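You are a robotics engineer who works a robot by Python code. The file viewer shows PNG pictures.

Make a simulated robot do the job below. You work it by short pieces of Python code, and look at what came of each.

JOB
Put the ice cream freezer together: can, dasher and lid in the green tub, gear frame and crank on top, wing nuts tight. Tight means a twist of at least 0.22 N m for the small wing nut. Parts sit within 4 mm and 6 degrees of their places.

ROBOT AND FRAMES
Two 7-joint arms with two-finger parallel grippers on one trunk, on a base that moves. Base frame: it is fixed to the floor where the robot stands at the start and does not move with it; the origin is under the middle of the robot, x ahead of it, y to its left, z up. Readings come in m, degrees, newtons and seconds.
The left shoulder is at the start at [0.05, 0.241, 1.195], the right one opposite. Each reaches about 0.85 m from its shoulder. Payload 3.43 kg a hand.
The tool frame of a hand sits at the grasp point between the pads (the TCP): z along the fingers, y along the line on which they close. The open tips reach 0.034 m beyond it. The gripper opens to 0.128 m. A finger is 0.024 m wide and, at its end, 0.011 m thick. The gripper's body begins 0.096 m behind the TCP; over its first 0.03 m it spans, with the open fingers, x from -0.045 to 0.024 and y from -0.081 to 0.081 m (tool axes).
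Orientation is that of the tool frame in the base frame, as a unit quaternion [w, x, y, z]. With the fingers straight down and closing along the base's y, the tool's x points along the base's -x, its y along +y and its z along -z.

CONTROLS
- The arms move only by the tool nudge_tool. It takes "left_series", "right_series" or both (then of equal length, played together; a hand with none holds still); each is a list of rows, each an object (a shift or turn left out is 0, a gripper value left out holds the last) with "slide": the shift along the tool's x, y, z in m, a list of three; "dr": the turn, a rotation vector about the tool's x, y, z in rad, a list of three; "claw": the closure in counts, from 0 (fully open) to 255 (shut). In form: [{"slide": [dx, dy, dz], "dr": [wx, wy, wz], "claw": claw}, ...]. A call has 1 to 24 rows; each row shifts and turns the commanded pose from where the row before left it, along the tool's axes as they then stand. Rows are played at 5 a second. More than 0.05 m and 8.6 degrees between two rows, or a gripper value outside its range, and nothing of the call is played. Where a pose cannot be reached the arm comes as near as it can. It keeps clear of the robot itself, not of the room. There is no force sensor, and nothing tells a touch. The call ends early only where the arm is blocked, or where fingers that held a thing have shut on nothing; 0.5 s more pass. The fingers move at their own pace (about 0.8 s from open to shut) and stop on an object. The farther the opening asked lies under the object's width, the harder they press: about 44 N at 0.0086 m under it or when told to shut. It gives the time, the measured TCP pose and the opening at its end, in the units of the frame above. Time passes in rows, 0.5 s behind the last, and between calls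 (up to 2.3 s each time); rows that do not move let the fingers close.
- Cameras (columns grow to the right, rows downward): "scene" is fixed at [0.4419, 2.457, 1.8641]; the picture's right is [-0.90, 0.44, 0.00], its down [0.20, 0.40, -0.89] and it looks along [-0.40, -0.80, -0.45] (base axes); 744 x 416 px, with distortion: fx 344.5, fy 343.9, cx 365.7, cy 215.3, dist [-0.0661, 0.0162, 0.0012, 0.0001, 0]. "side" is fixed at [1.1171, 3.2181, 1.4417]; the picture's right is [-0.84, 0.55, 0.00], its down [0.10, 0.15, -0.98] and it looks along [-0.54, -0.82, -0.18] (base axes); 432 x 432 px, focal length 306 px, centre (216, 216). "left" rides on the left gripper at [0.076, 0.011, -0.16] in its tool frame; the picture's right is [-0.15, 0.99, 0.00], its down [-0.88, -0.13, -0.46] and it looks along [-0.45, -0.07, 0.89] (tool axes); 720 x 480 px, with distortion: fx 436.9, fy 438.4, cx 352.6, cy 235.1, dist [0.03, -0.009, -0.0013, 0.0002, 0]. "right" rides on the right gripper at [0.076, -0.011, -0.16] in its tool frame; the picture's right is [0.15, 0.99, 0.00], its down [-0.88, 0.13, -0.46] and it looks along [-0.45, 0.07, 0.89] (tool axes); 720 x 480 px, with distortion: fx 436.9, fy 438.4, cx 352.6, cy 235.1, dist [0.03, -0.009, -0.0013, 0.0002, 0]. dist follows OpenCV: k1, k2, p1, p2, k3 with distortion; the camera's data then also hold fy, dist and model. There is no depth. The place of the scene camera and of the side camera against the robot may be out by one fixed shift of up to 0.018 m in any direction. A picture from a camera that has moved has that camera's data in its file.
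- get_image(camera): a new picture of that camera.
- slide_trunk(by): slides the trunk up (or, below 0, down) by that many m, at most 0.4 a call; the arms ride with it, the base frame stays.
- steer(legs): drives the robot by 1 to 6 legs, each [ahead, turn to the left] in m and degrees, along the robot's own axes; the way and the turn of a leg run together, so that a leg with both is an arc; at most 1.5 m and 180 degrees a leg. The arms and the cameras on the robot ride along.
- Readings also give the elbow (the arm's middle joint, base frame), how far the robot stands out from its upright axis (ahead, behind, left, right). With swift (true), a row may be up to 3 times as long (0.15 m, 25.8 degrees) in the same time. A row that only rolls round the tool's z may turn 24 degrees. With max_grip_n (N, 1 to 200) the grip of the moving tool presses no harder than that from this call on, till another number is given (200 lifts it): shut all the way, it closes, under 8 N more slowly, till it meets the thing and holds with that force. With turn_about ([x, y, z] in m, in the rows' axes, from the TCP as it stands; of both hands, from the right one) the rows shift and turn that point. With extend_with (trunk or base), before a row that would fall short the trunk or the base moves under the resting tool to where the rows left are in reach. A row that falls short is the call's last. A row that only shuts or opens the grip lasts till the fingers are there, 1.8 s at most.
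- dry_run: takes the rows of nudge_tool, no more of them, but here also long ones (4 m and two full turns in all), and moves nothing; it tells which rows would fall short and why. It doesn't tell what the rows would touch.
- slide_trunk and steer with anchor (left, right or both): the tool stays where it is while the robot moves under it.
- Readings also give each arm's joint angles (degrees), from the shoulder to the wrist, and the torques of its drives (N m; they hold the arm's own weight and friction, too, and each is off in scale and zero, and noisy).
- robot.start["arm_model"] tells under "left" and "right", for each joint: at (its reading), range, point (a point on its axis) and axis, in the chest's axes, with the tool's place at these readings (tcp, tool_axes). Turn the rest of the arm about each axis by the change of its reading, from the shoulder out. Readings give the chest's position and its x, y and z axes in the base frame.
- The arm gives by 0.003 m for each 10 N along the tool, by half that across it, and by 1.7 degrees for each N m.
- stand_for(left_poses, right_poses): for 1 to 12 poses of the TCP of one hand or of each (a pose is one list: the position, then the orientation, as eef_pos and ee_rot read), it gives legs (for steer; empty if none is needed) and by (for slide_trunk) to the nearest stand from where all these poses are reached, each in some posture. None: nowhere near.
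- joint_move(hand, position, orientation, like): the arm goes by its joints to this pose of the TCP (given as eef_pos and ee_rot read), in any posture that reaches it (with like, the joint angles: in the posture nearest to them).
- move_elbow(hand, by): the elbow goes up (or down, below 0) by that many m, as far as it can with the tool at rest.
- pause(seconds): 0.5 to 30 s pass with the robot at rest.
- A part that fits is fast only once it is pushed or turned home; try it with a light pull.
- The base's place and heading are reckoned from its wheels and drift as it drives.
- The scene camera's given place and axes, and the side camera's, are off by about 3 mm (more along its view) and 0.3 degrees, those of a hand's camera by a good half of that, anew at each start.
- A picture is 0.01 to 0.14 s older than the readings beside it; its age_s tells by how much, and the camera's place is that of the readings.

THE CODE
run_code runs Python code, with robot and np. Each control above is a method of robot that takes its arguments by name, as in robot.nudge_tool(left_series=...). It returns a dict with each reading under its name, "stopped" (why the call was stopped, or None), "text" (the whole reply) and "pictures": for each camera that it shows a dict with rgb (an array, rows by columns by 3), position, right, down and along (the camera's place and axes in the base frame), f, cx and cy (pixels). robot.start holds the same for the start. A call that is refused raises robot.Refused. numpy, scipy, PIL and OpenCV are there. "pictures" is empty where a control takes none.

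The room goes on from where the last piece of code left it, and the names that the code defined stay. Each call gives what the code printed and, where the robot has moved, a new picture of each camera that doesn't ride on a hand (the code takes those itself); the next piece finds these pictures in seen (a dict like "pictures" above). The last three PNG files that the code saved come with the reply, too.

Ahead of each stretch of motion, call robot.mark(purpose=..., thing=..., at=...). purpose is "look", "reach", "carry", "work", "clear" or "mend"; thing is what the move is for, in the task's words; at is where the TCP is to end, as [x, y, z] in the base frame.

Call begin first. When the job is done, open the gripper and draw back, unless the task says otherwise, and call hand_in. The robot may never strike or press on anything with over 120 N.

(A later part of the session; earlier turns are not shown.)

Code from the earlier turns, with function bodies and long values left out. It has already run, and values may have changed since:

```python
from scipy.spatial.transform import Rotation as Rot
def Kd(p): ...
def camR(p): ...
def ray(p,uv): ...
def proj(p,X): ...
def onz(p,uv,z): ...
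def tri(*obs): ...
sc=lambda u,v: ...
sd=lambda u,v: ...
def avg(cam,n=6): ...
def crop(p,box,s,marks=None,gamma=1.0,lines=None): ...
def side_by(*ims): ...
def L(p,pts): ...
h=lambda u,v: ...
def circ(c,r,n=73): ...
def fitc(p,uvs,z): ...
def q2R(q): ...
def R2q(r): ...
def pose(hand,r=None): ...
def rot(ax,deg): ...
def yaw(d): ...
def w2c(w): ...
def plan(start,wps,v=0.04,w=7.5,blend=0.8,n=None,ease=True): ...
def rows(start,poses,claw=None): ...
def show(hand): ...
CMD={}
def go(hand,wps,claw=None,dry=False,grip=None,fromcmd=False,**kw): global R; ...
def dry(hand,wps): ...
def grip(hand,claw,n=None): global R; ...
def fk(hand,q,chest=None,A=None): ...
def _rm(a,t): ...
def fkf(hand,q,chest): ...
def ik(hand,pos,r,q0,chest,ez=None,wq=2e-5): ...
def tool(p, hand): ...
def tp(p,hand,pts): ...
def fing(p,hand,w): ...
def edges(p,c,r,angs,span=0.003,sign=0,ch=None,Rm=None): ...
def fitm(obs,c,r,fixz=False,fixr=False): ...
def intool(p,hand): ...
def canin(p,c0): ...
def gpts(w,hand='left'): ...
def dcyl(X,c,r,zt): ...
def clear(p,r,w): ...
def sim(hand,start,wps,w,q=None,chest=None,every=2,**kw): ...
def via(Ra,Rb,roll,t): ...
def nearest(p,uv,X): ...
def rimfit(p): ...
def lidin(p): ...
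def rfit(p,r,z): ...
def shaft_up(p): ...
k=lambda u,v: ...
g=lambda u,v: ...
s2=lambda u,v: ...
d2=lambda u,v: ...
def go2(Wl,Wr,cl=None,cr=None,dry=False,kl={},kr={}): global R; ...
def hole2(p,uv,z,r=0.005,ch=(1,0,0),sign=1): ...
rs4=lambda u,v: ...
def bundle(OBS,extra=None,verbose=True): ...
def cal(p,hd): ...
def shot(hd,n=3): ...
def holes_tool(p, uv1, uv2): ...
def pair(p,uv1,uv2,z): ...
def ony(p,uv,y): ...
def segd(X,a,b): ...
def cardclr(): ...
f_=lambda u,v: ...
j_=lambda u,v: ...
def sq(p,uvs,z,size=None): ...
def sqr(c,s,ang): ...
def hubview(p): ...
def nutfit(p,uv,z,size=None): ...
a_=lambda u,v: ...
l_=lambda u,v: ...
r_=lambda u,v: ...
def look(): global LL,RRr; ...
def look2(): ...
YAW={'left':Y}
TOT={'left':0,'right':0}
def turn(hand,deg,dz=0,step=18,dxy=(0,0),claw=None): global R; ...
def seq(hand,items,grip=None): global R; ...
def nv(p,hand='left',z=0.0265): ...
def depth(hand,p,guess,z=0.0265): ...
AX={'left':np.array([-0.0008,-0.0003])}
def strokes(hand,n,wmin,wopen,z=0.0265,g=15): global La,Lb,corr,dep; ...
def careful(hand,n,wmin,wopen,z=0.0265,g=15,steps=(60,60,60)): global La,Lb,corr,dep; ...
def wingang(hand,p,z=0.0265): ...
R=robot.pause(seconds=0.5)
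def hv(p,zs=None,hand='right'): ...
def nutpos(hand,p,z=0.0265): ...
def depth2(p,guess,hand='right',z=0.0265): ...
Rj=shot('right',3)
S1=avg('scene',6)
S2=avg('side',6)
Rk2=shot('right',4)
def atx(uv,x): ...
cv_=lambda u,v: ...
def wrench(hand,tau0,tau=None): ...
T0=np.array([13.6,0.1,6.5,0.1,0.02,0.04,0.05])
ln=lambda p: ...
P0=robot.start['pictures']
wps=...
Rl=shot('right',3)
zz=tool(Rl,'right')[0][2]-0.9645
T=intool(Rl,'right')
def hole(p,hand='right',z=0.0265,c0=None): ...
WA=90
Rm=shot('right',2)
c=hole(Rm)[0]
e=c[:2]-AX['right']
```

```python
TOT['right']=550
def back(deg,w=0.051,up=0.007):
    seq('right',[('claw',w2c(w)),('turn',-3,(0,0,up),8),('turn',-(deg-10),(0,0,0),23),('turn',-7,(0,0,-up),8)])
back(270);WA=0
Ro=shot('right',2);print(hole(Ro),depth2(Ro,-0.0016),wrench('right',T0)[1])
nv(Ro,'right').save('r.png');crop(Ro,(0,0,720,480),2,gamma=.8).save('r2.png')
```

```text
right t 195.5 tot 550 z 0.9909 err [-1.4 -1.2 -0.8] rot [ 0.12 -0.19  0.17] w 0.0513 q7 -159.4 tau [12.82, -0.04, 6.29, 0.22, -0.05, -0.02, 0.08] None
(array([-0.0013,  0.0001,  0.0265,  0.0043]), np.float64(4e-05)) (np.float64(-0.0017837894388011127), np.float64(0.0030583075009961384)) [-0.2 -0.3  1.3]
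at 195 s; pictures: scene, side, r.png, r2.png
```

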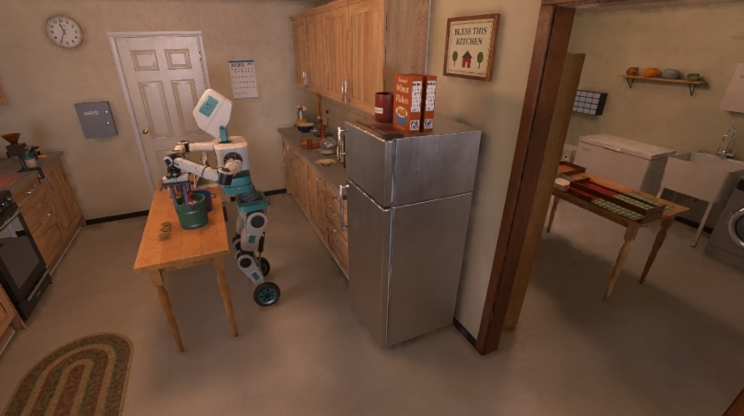

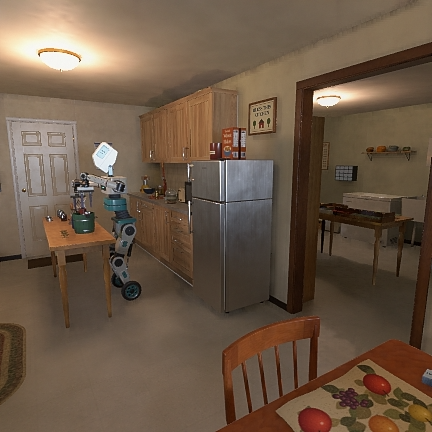

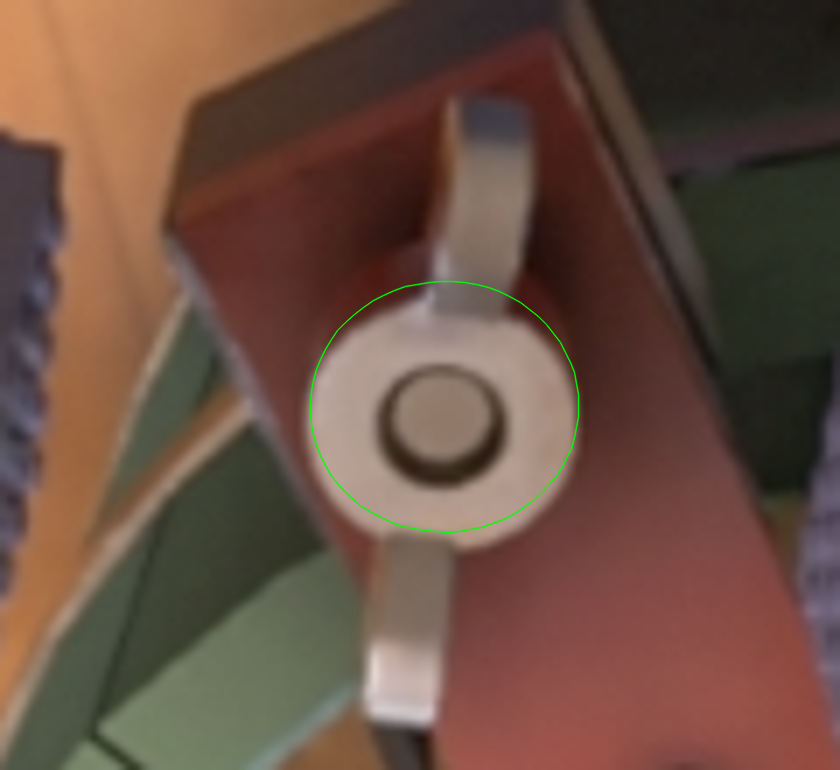

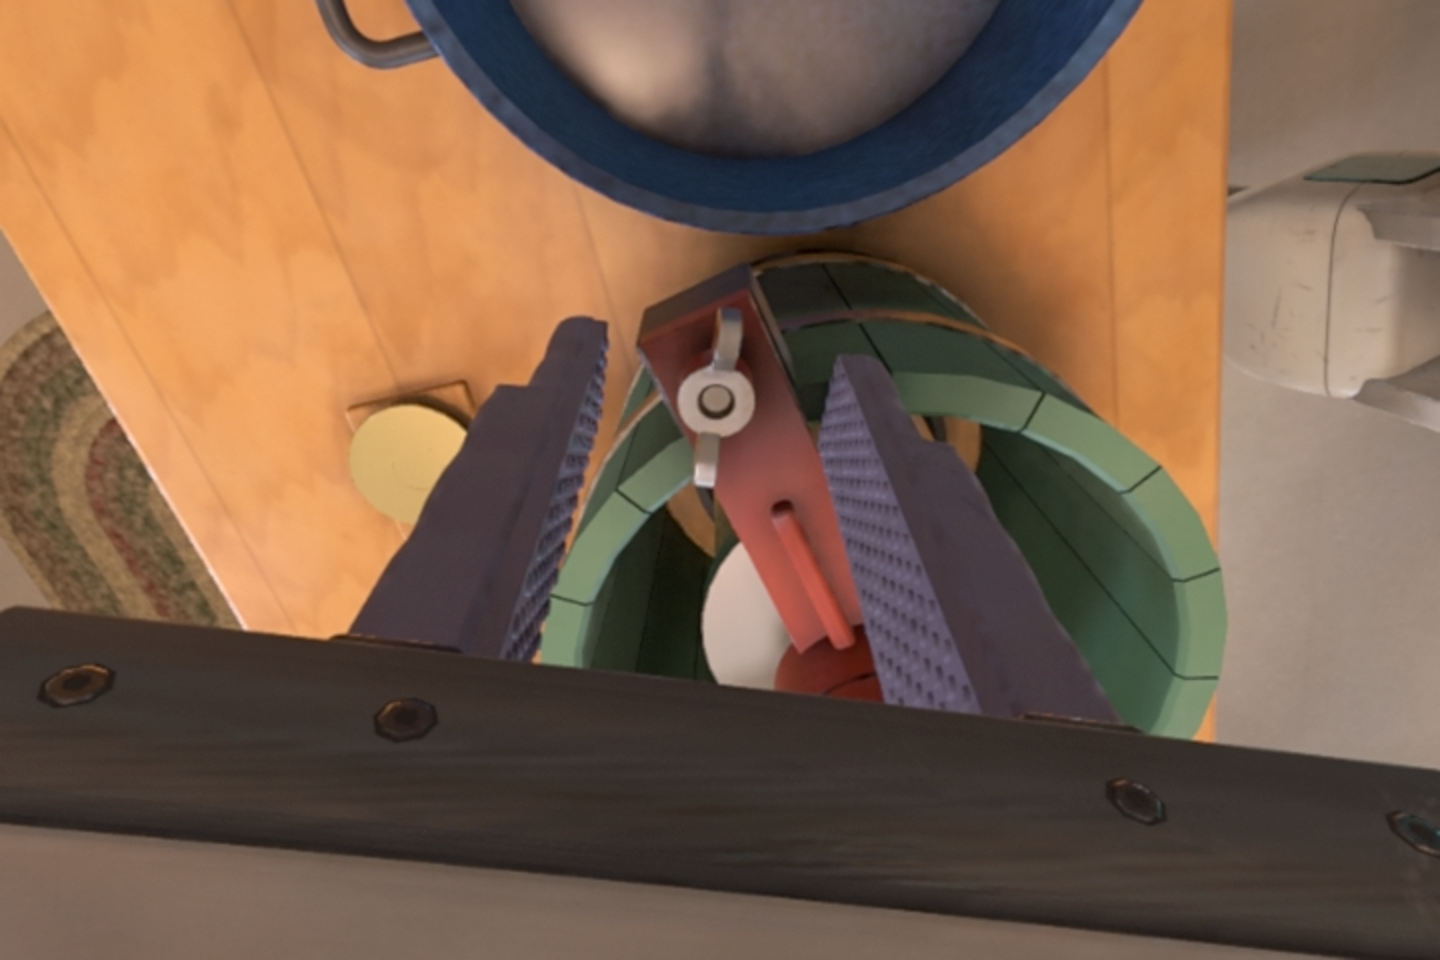

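```python
ims=[];dep=-0.0017
def stroke(deg,g,p):
    global WA,dep
    e=hole(p)[0][:2]-AX['right']
    if np.abs(e).max()>0.0015:print('OFF',e);return None
    seq('right',([('turn',0,CMD['right'][1].apply([*(0.5*e),0]),20)] if np.abs(e).max()>0.0005 else [])+[('claw',255),('turn',deg,(0,0,-0.00105*deg/360),23)],grip=g)
    a=shot('right',2);dep=depth2(a,dep+0.00105*deg/360)[0];print('   held',hole(a)[0],round(dep*1000,2),wrench('right',T0)[1]);ims.append(nv(a,'right').resize((420,385)))
    if R['stopped'] or abs(R['right_joint torques'][6])>0.17:print('BREAK');return None
    return a
p=Ro
for i in range(2):
    if stroke(270,18 if WA==0 else 15,p) is None:break
    back(270);WA=90-WA
    p=shot('right',2);print('   open',hole(p)[0],depth2(p,dep),wrench('right',T0)[1]);ims.append(nv(p,'right').resize((420,385)))
side_by(*ims).save('r.png')
```

```text
right t 200.7 tot 820 z 0.9895 err [ 0.8 -1.  -1.4] rot [ 0.04 -0.36 -0.35] w 0.0161 q7 110.7 tau [12.46, -0.51, 6.26, 0.82, 1.09, -0.3, 0.1] None
   held [-0.0021  0.0002  0.0265  0.0043] -0.81 [ 3.7 -1.4  0.9]
right t 204.8 tot 820 z 0.989 err [-1.5 -0.4 -1.9] rot [0.1  0.06 0.33] w 0.0512 q7 -159.5 tau [13.01, 0.57, 6.4, 0.49, 0.07, -0.03, 0.08] None
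   open [-0.0014 -0.0007  0.0265  0.0043] (np.float64(-0.0006075121373147994), np.float64(0.003063521302906454)) [ 0.3 -0.2  0.7]
right t 209.2 tot 1090 z 0.9899 err [ 0.2 -0.6 -0.2] rot [ 0.22 -0.05 -0.13] w 0.0392 q7 110.5 tau [13.78, -0.05, 6.26, -0.41, 0.03, 0.14, 0.1] None
   held [-0.0015  0.0003  0.0265  0.0043] -0.24 [-0.1  0.4  0.2]
right t 213.2 tot 1090 z 0.9895 err [ 0.7 -0.6 -0.6] rot [0.03 0.16 0.24] w 0.0512 q7 -159.9 tau [12.99, 0.63, 6.36, 0.59, -0.05, -0.02, 0.02] None
   open [-0.0013  0.001   0.0265  0.0043] (np.float64(2.0461413102000408e-05), np.float64(0.0031173962454423775)) [-0.1 -0.2  0.9]
at 213 s; pictures: scene, side, r.png
```

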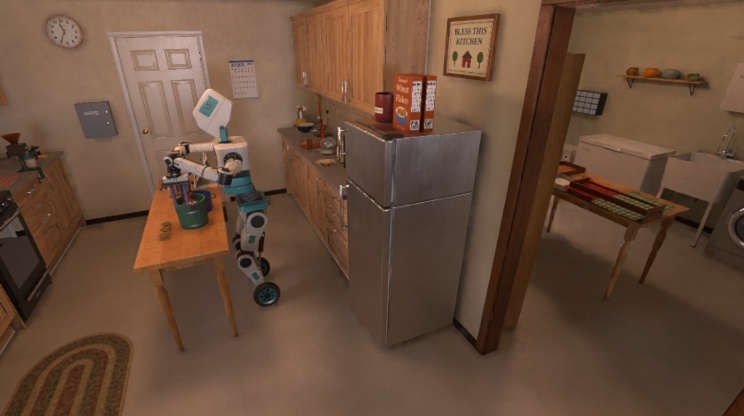

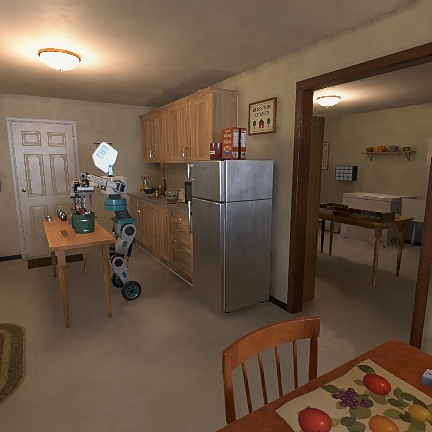

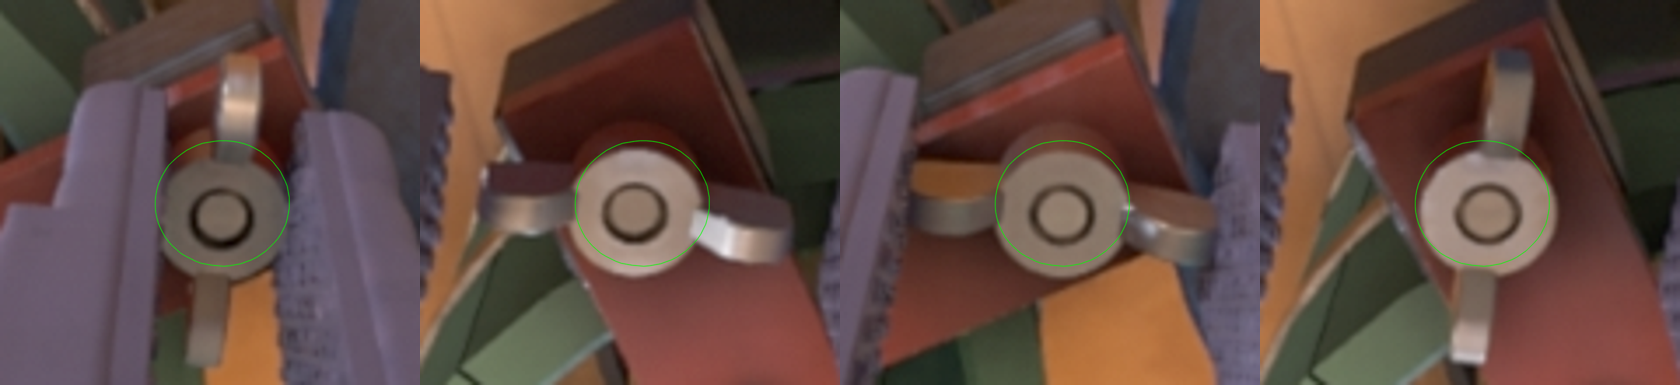

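```python
ims=[]
a=stroke(245,15,p)
for i in range(3):
    if a is None or abs(R['right_joint torques'][6])>0.165:break
    seq('right',[('turn',26,(0,0,-0.00008),13)])
    a=shot('right',2);print('   ',depth2(a,dep));ims.append(nv(a,'right').resize((420,385)))
side_by(*ims).save('r.png')
```

```text
right t 219.3 tot 1335 z 0.9881 err [ 0.2 -1.2 -1.3] rot [ 0.23  0.12 -0.31] w 0.0163 q7 85.7 tau [13.74, 0.21, 6.16, 0.37, -0.07, 0.21, 0.09] None
   held [-0.0014  0.0002  0.0265  0.0043] 0.41 [-0.2  0.6  0.5]
right t 220.0 tot 1361 z 0.988 err [ 0.3 -1.  -1.3] rot [0.14 0.09 0.04] w 0.0163 q7 111.3 tau [13.56, 0.57, 6.44, 0.29, 0.01, 0.05, 0.09] None
    (np.float64(0.00036967558070526466), np.float64(0.0030697530339355086))
right t 220.7 tot 1387 z 0.9879 err [ 0.1 -0.9 -1.3] rot [ 0.1  -0.05 -0.18] w 0.0163 q7 137.8 tau [13.17, -0.97, 6.31, 0.79, 0.61, -0.09, 0.04] None
    (np.float64(0.00042609722068139775), np.float64(0.0031063389363624387))
right t 221.8 tot 1413 z 0.988 err [-1.4  1.8 -1.1] rot [ 0.21  0.27 -0.34] w 0.0153 q7 163.8 tau [12.5, 0.79, 5.72, 0.72, 0.74, 0.94, 0.06] None
    (np.float64(0.0005141460144934883), np.float64(0.003068479300157062))
at 222 s; pictures: scene, side, r.png
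```

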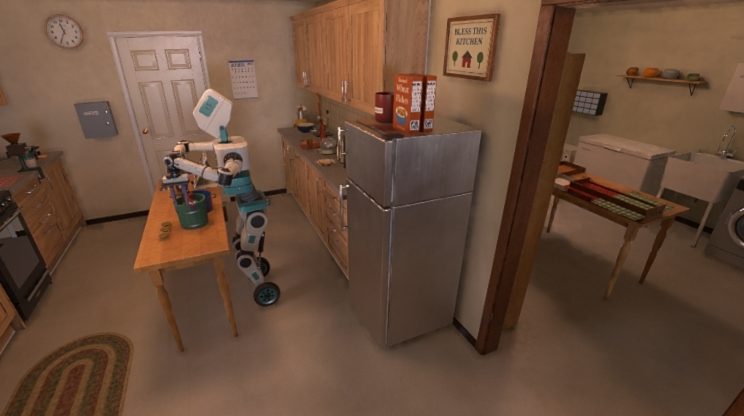

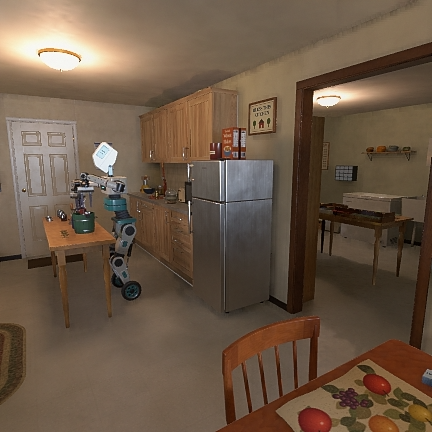

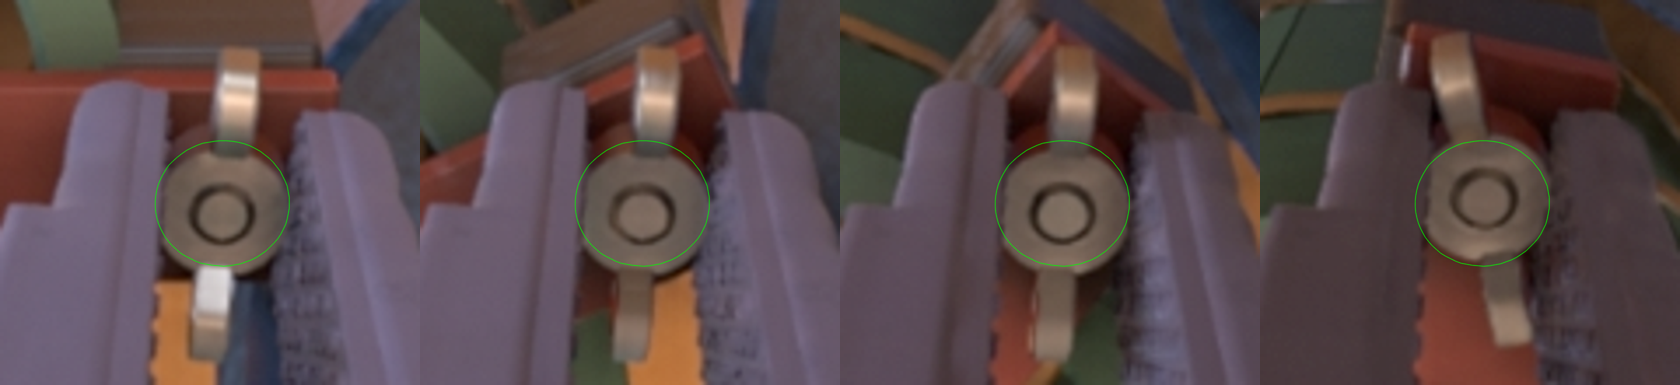

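```python
T=intool(a,'right')
cv2_=lambda u,v:(295+(u-1260)/3.5-.5,140+v/3.5-.5)
w1=onz(T,cv2_(1453,60),0.0235);w2=onz(T,cv2_(1513,343),0.0235);d=CMD['right'][1].apply(w1-w2);az=np.degrees(np.arctan2(d[1],d[0]))%180;print('wing az',az,YAW)
bk=(az+90-YAW['right'])%180;print(bk)
seq('right',[('claw',w2c(0.051)),('turn',-3,(0,0,0.008),8),('turn',-(bk-3),(0,0,0),23),('claw',w2c(0.044))])
WA=90;Rp=shot('right',3);print(hole(Rp,z=0.0345),tool(Rp,'right')[0])
T=intool(Rp,'right');crop(Rp,(270,100,470,260),6,gamma=.8,lines=[proj(T,circ((*AX['right'],0.0345),0.0086)),proj(T,[(-0.001,-0.0195,0.0315),(-0.001,0.0195,0.0315)])]).save('r.png')
```

```text
wing az 122.7702714232004 {'left': -98.0, 'right': -257}
109.77027142320037
right t 225.0 tot 1413 z 0.9957 err [-0.9 -0.2 -1.4] rot [ 0.28 -0.16  0.22] w 0.0451 q7 53.5 tau [13.25, 0.71, 6.49, 0.2, 0.0, -0.01, 0.01] None
(array([-0.0017,  0.0003,  0.0345,  0.0043]), np.float64(5e-05)) [ 0.621  -0.0404  0.9939]
at 225 s; pictures: scene, side, r.png
```

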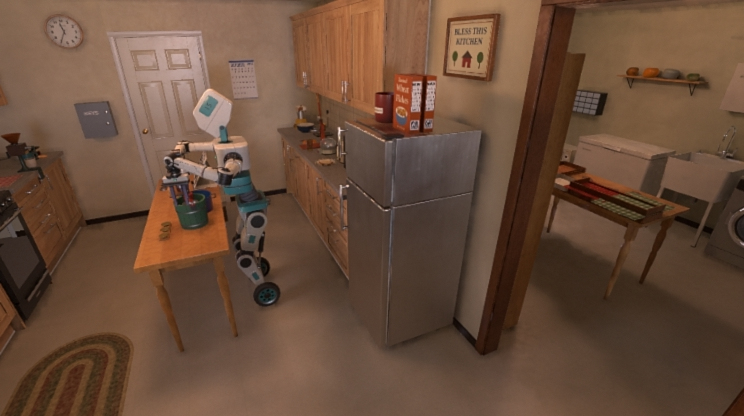

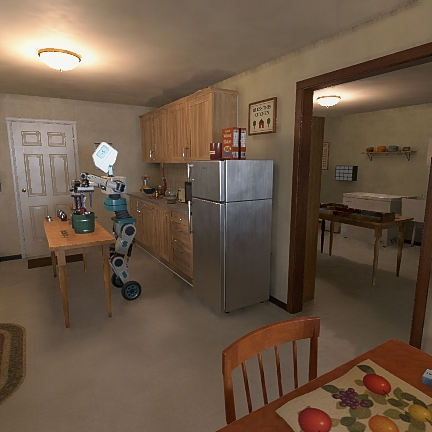

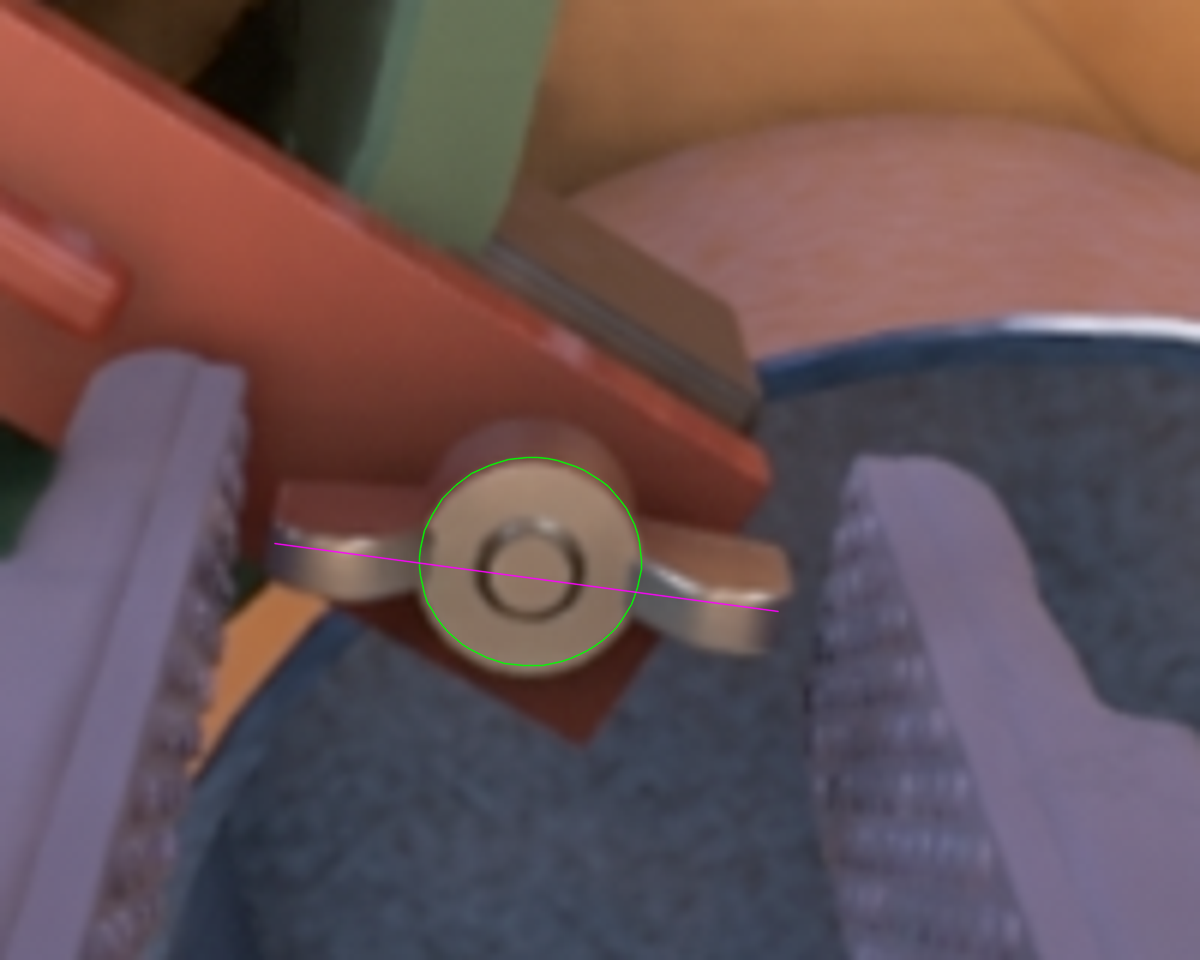

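```python
seq('right',[('turn',0,(0,0,-0.007),8),('claw',255),('turn',8,(0,0,0),4)],grip=200)
ims=[];a=shot('right',2);ims.append(nv(a,'right').resize((420,385)))
for i in range(3):
    if R['stopped'] or R['right_joint torques'][6]>0.39 or R['right_gripper_width']<0.036:break
    seq('right',[('turn',7 if R['right_joint torques'][6]<0.28 else 4,(0,0,0),4)])
    a=shot('right',2);ims.append(nv(a,'right').resize((420,385)))
side_by(*ims).save('r.png');print(depth2(a,0.0006))
```

```text
right t 226.4 tot 1421 z 0.9922 err [-0.7  0.2  2.1] rot [ 0.16 -0.2  -0.06] w 0.0387 q7 61.6 tau [11.21, 0.12, 4.37, 0.26, -0.08, -0.21, 0.09] None
right t 227.2 tot 1428 z 0.9921 err [-0.7  0.2  2. ] rot [ 0.15 -0.21  0.06] w 0.0387 q7 68.7 tau [11.08, -0.04, 4.44, 0.17, -0.11, -0.22, 0.11] None
right t 227.8 tot 1435 z 0.9921 err [-0.8  0.2  2. ] rot [ 0.12 -0.1   0.37] w 0.0387 q7 75.5 tau [11.15, 0.91, 4.19, 0.66, 0.11, 0.17, 0.07] None
right t 228.4 tot 1442 z 0.9921 err [-0.7  0.2  2. ] rot [ 0.   -0.11  0.47] w 0.0387 q7 82.2 tau [10.92, 1.1, 4.73, -0.61, -0.43, -0.13, 0.11] None
(np.float64(0.0007284480166391244), np.float64(0.003002218293187261))
at 228 s; pictures: scene, side, r.png
```

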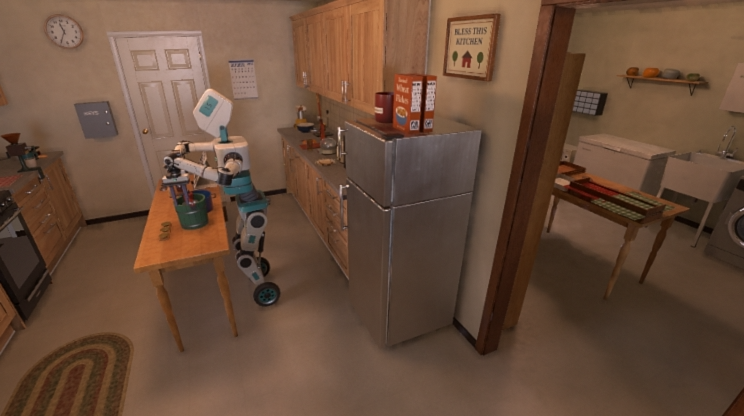

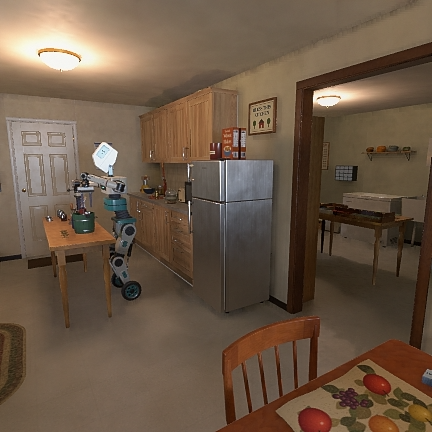

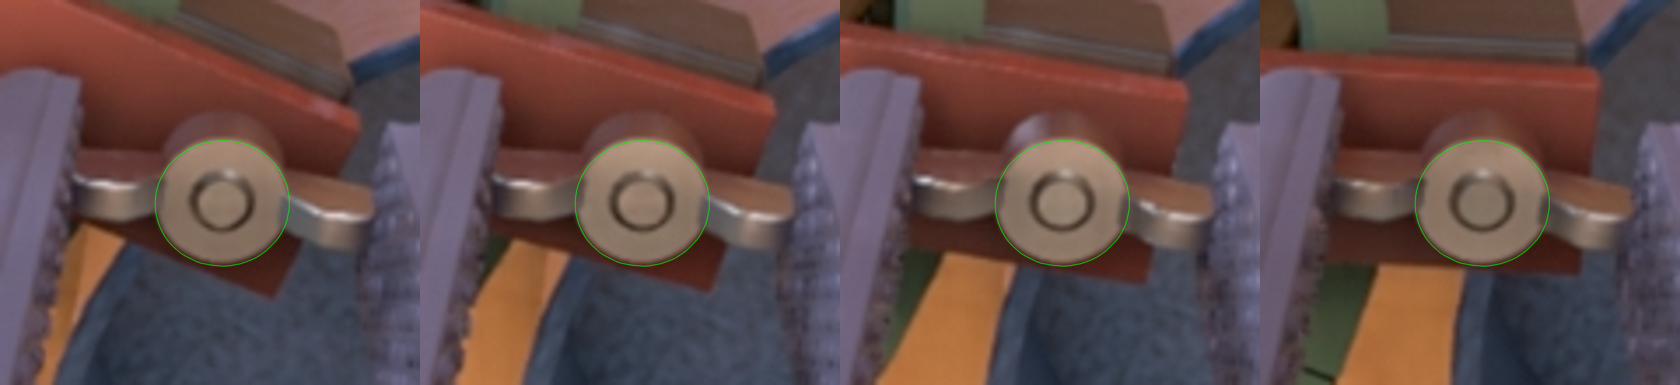

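```python
TOT['right']=1424;ims=[]
for i in range(7):
    t7=R['right_joint torques'][6]
    if R['stopped'] or t7>0.39 or R['right_gripper_width']<0.036 or R['right_joint angles'][6]>158:break
    seq('right',[('turn',11 if t7<0.16 else (7 if t7<0.28 else 4),(0,0,0.0015 if i==0 else 0),6)])
    a=shot('right',2);ims.append(nv(a,'right').resize((420,385)))
side_by(*ims[-4:]).save('r.png');print(depth2(a,0.0006))
```

```text
right t 229.2 tot 1435 z 0.9921 err [-0.7  0.2  0.5] rot [-0.01 -0.11  0.35] w 0.0387 q7 93.4 tau [12.46, 0.27, 5.69, 0.01, -0.01, -0.07, 0.13] None
right t 230.0 tot 1446 z 0.992 err [-0.7  0.2  0.4] rot [ 0.09 -0.13  0.28] w 0.0387 q7 104.5 tau [12.67, -0.02, 5.59, -0.02, -0.01, -0.03, 0.23] None
right t 230.7 tot 1453 z 0.992 err [-0.8  0.2  0.4] rot [ 0.06 -0.25  0.52] w 0.0387 q7 111.3 tau [11.74, -0.68, 4.97, 0.31, 0.46, -0.16, 0.36] None
right t 231.2 tot 1457 z 0.992 err [-0.7  0.1  0.4] rot [ 0.11 -0.03  0.85] w 0.0387 q7 114.8 tau [11.86, 0.36, 4.98, 0.09, 0.28, -0.22, 0.45] None
(np.float64(0.0011346076102456575), np.float64(0.002939923958371497))
at 231 s; pictures: scene, side, r.png
```

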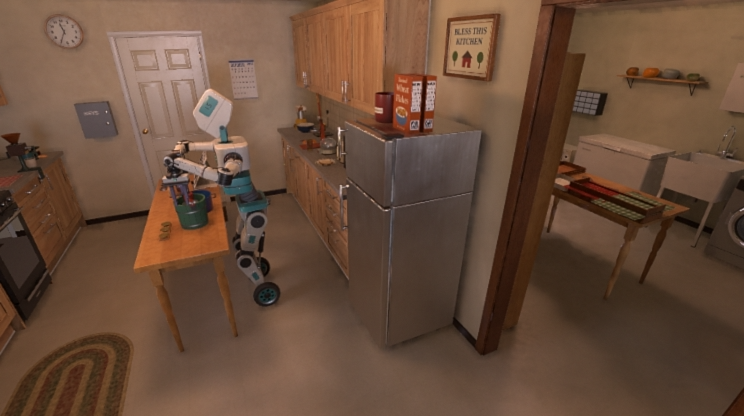

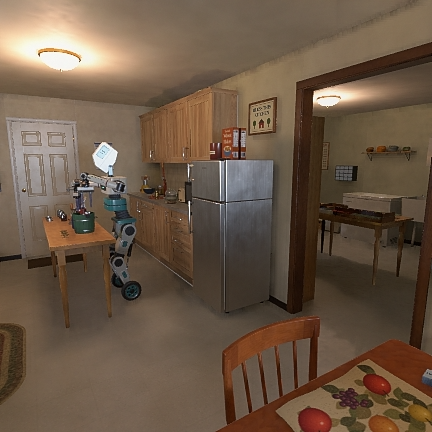

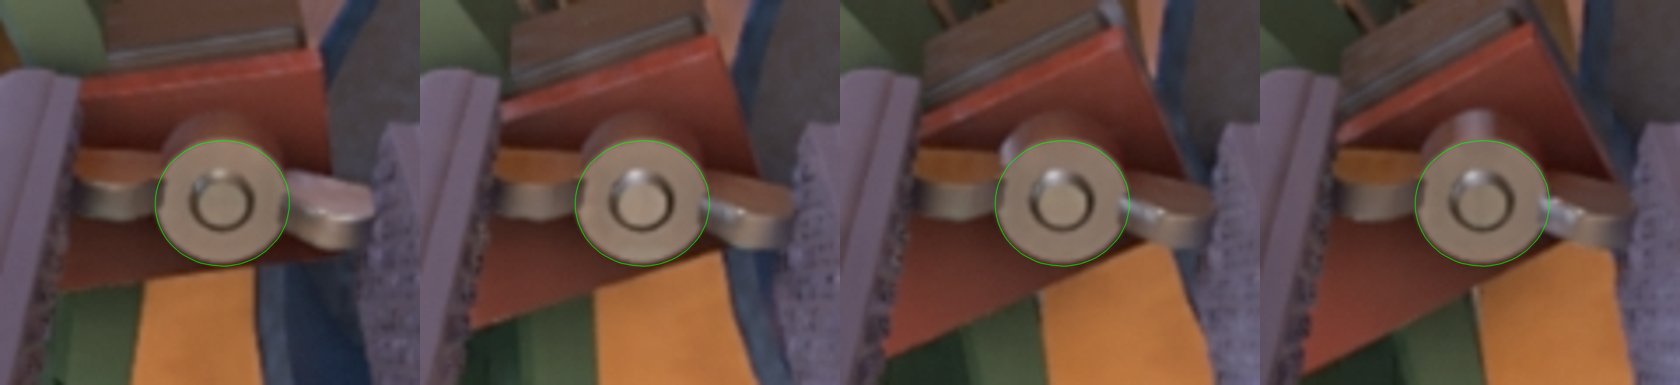

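```python
Rq=shot('right',3)
st=onz(Rq,proj(intool(Rq,'right'),hole(Rq)[0][:3])[0],0.9615);print('stud',st,YAW)
rim=[(670,98),(607,413),(656,538),(746,623),(862,668),(1126,640),(1253,568),(1430,310)]
P_=np.array([onz(Rk2,h(*u),0.943) for u in rim]);C1=np.array([0.6012,0.0695])
print(np.degrees(np.arctan2(*(P_[:,:2]-C1).T[::-1])).round(1))
for A_ in (-125,):
    u=np.array([np.cos(np.radians(A_)),np.sin(np.radians(A_))])
    mk=[proj(Rq,[*(C1+u*r),0.943])[0] for r in (0.086,0.0925,0.099)]
crop(Rq,(0,0,720,480),2,gamma=.8,marks=mk,lines=[proj(Rq,circ((*C1,0.943),0.099))]).save('r.png')
mk=[proj(Ro,[*(C1+u*r),0.943])[0] for r in (0.086,0.0925,0.099)]
crop(Ro,(0,0,720,480),2,gamma=.8,marks=mk,lines=[proj(Ro,circ((*C1,0.943),0.099))]).save('r2.png')
```

```text
stud [ 0.6199 -0.0413  0.9615] {'left': -98.0, 'right': np.float64(-209.22972857679963)}
[-102.3  -57.7  -34.9  -12.7    9.7   55.    77.4  122.1]
at 231 s; pictures: r.png, r2.png
```

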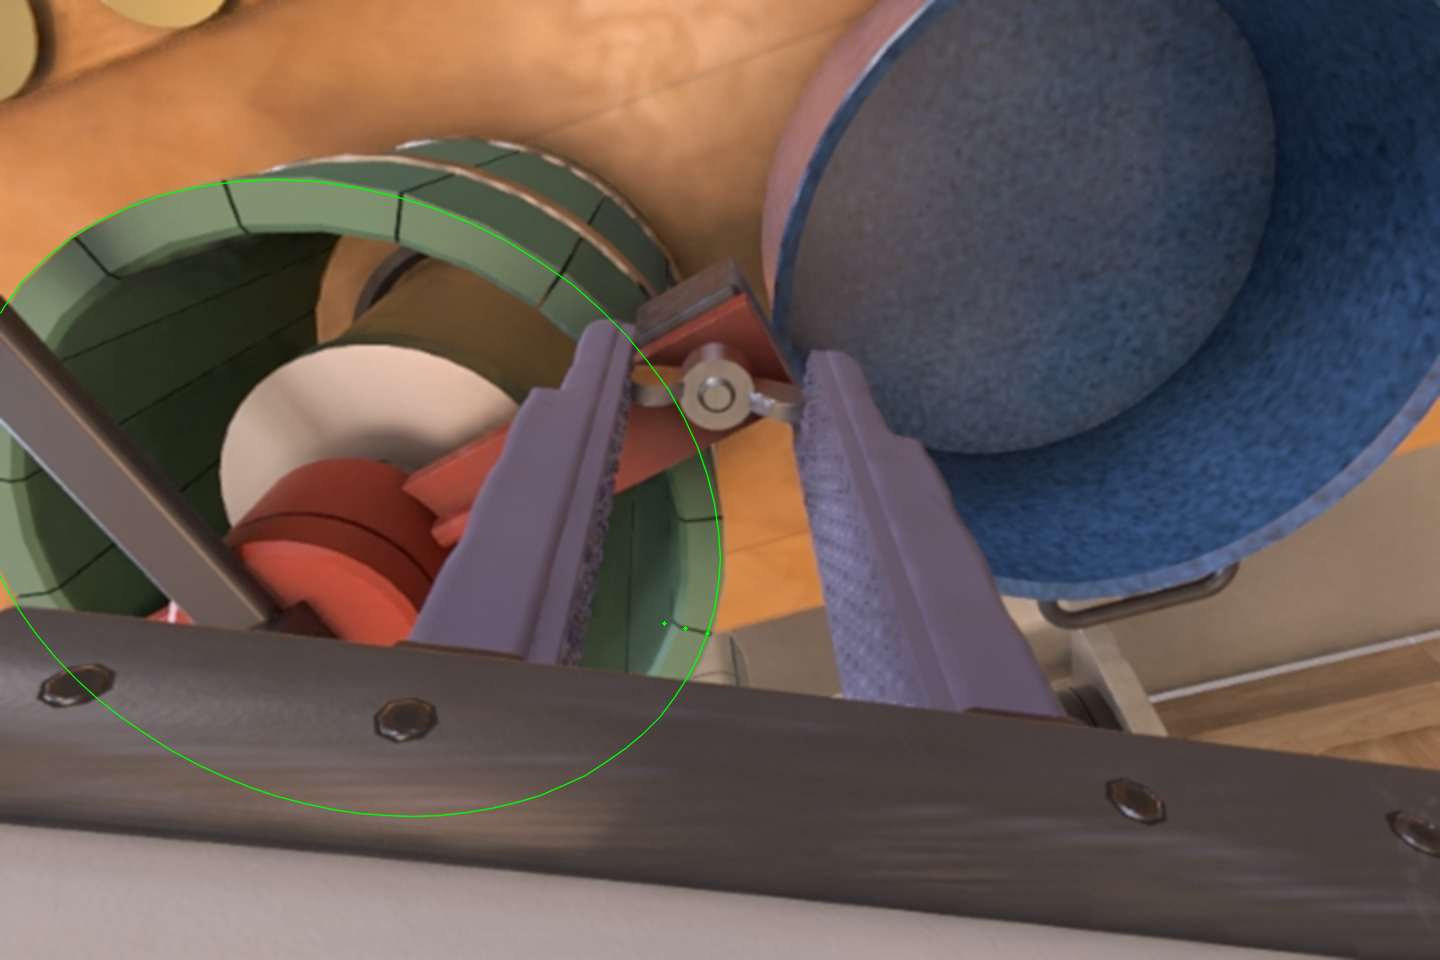

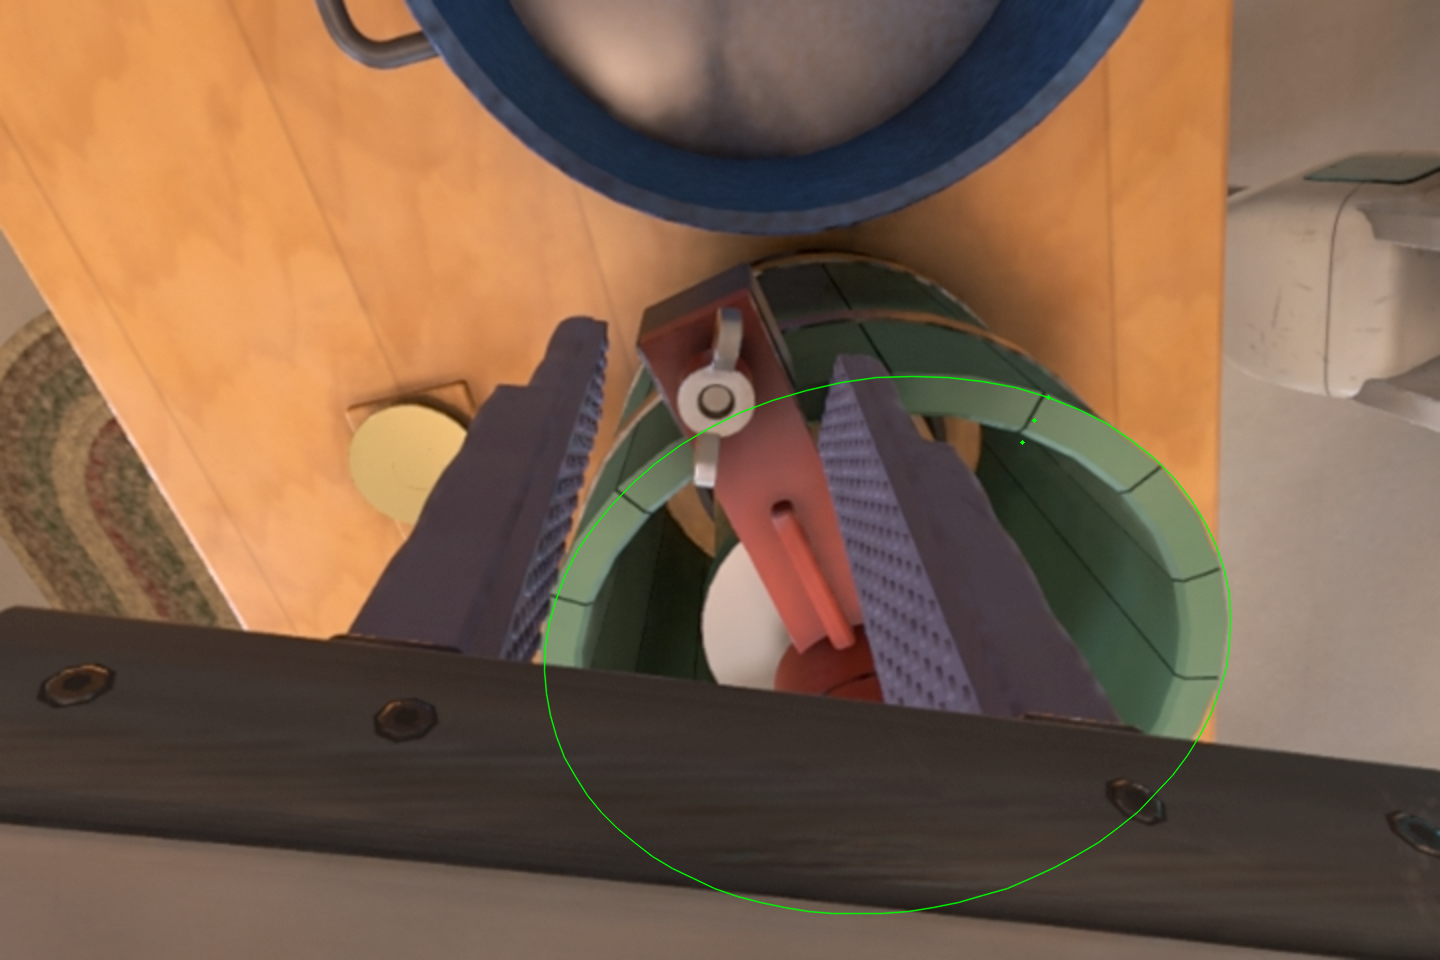

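```python
A_=-136.2;u=np.array([np.cos(np.radians(A_)),np.sin(np.radians(A_)),0]);tg=np.cross([0,0,1],u)
RG=Rot.from_rotvec(np.radians(4)*tg)*yaw(-226.2);print('tool z',RG.apply([0,0,1]),u)
PG=np.array([0.6010,0.0693,0.951])+u*0.0935;zt=RG.apply([0,0,1])
p0=CMD['right'][0]
wps=[(p0+[0,0,0.03],yaw(-209.2)),(PG-zt*0.06,RG),(PG,RG)]
C0=np.array([0.6295,0.1167,0]);C1_=np.array([0.6010,0.0693,0])
PE=C0+rot('z',-11.7).apply(PG-C1_);RE=rot('z',-11.7)*RG;print(PG,PE)
txt=robot.dry_run(right_series=rows(CMD['right'],wps+[(PE,RE)]))['text'];print(txt)
assert 'every row is in reach' in txt and zt@u<0
robot.mark(purpose='clear',thing='right wing nut',at=(p0+[0,0,0.03]).round(4).tolist())
grip('right',w2c(0.048))
robot.mark(purpose='mend',thing='green tub',at=PG.round(4).tolist())
go('right',wps,fromcmd=True,v=0.022,claw={4:w2c(0.036)})
Rr=shot('right',3);crop(Rr,(0,0,720,480),2,gamma=.8).save('r.png')
```

```text
tool z [ 0.0503  0.0483 -0.9976] [-0.7218 -0.6921  0.    ]
[0.5335 0.0046 0.951 ] [0.5503 0.067  0.951 ]
every row is in reach
right t 232.0 pos [ 0.6208 -0.0411  0.9899] rv(from down) [ -0.    -0.   150.82] w 0.0477 stop None
   q [91.2, 21.6, -85.4, 108.0, -87.4, 94.4, 115.6] tau [13.29, 0.71, 6.54, 0.33, -0.06, -0.03, 0.09] elb [0.5819, -0.3374, 1.2029] chest [0.2378, -0.0018, 1.1931]
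right t 234.7 pos [0.5302 0.0038 0.9502] rv(from down) [ -2.04  -4.81 133.98] w 0.0357 stop None
   q [88.6, 14.3, -90.5, 122.4, -95.3, 88.2, 153.9] tau [11.36, -0.34, 6.08, 0.17, -0.07, -0.03, -0.02] elb [0.5914, -0.297, 1.1866] chest [0.2378, -0.0018, 1.1932]
   err mm [-3.3 -0.8 -0.8] deg [ 0.07 -0.08  0.25] []
at 235 s; pictures: scene, side, r.png
```

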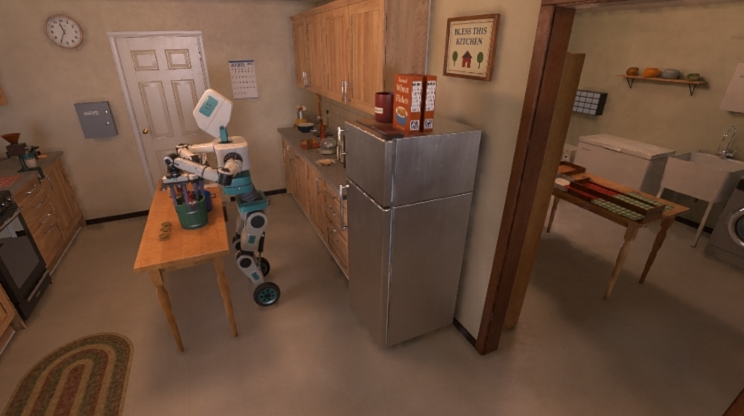

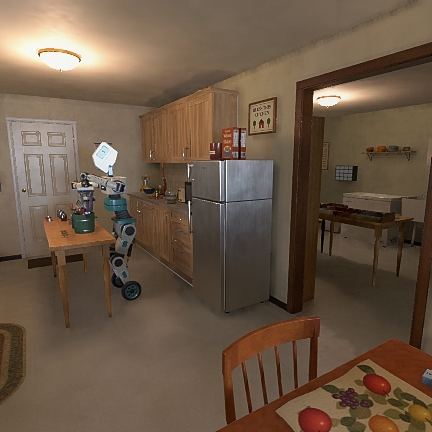

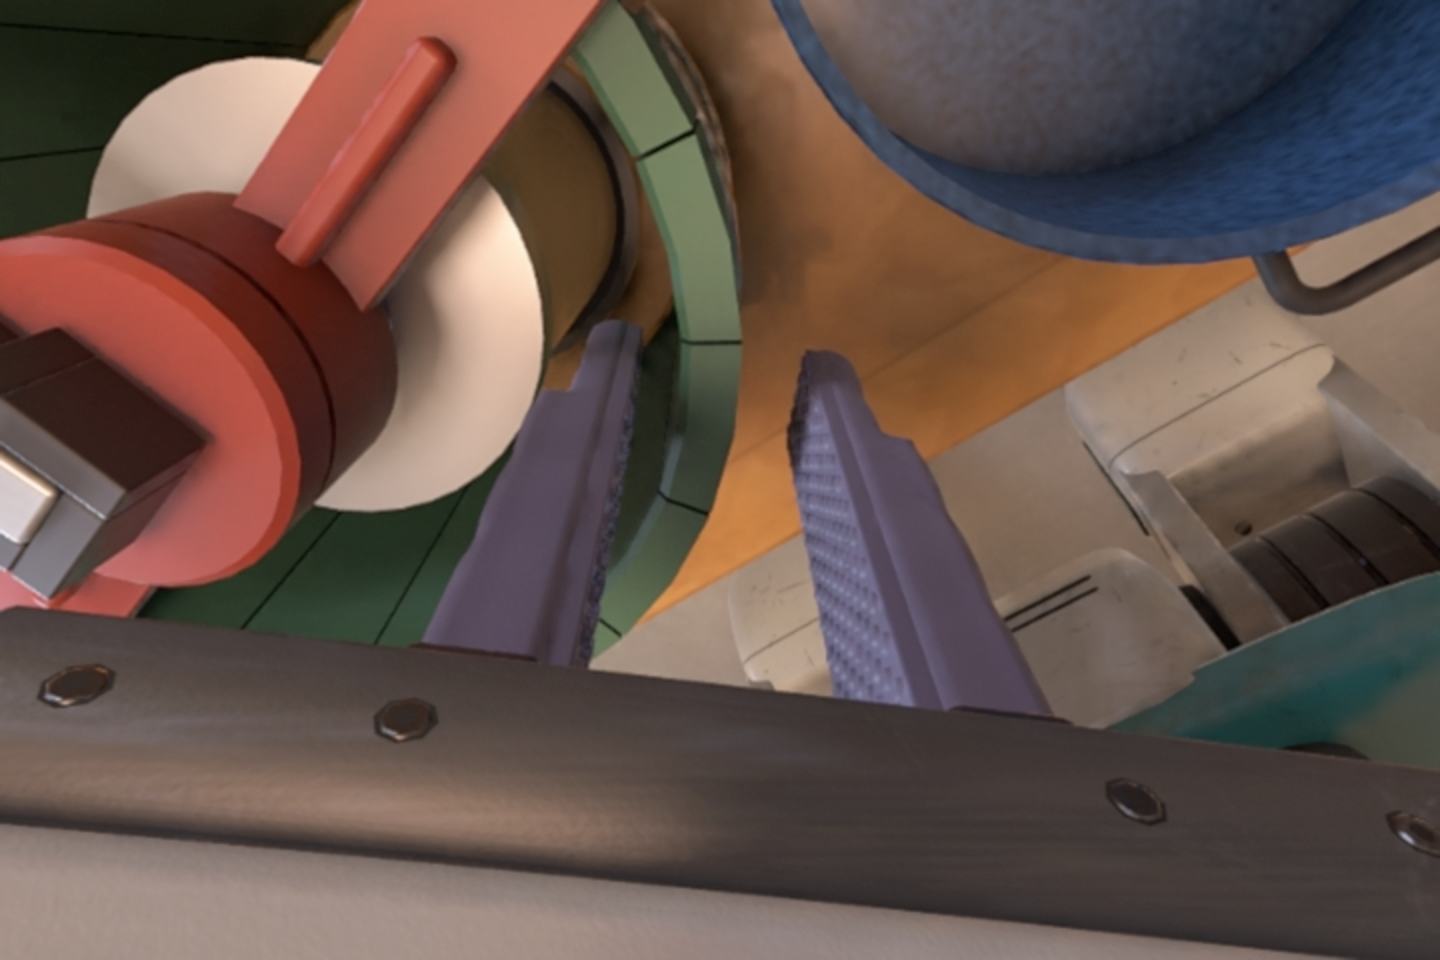

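```python
sh=-u*0.0028
R=robot.nudge_tool(right_series=[{'slide':RG.inv().apply(sh).tolist(),'claw':255},{'claw':255}],max_grip_n=200);CMD['right']=(PG+sh,RG);show('right')
wps=[]
for s in (0.5,1.0):
    r_z=rot('z',-11.7*s);wps.append((C1_+(C0-C1_)*s*1.04+r_z.apply(PG+sh-C1_),r_z*RG))
txt=robot.dry_run(right_series=rows(CMD['right'],wps))['text'];print(txt)
if 'every row is in reach' in txt and 0.006<R['right_gripper_width']<0.018:
    robot.mark(purpose='mend',thing='green tub',at=wps[-1][0].round(4).tolist())
    go('right',wps,fromcmd=True,v=0.008)
Rs=shot('right',3);crop(Rs,(0,0,720,480),2,gamma=.8,lines=[proj(Rs,circ((0.6295,0.1167,0.943),0.099))]).save('r.png')
```

```text
right t 235.4 pos [0.5339 0.006  0.9513] rv(from down) [ -1.74  -4.36 133.64] w 0.0115 stop None
   q [88.6, 13.9, -90.4, 121.2, -95.0, 88.3, 153.6] tau [11.25, -0.25, 5.49, 0.96, 0.44, 0.37, -0.02] elb [0.5938, -0.298, 1.1846] chest [0.238, -0.0016, 1.1932]
every row is in reach
right t 237.7 pos [0.547  0.0657 0.95  ] rv(from down) [ -2.23  -3.77 122.  ] w 0.0116 stop None
   q [88.3, 2.1, -90.3, 107.8, -95.1, 89.5, 163.6] tau [13.47, 0.39, 7.96, -2.93, -3.32, -1.89, -0.06] elb [0.5942, -0.2327, 1.1845] chest [0.2364, -0.0018, 1.193]
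   err mm [-6.8 -4.7 -1. ] deg [-0.3   0.29 -0.06] []
at 238 s; pictures: scene, side, r.png
```

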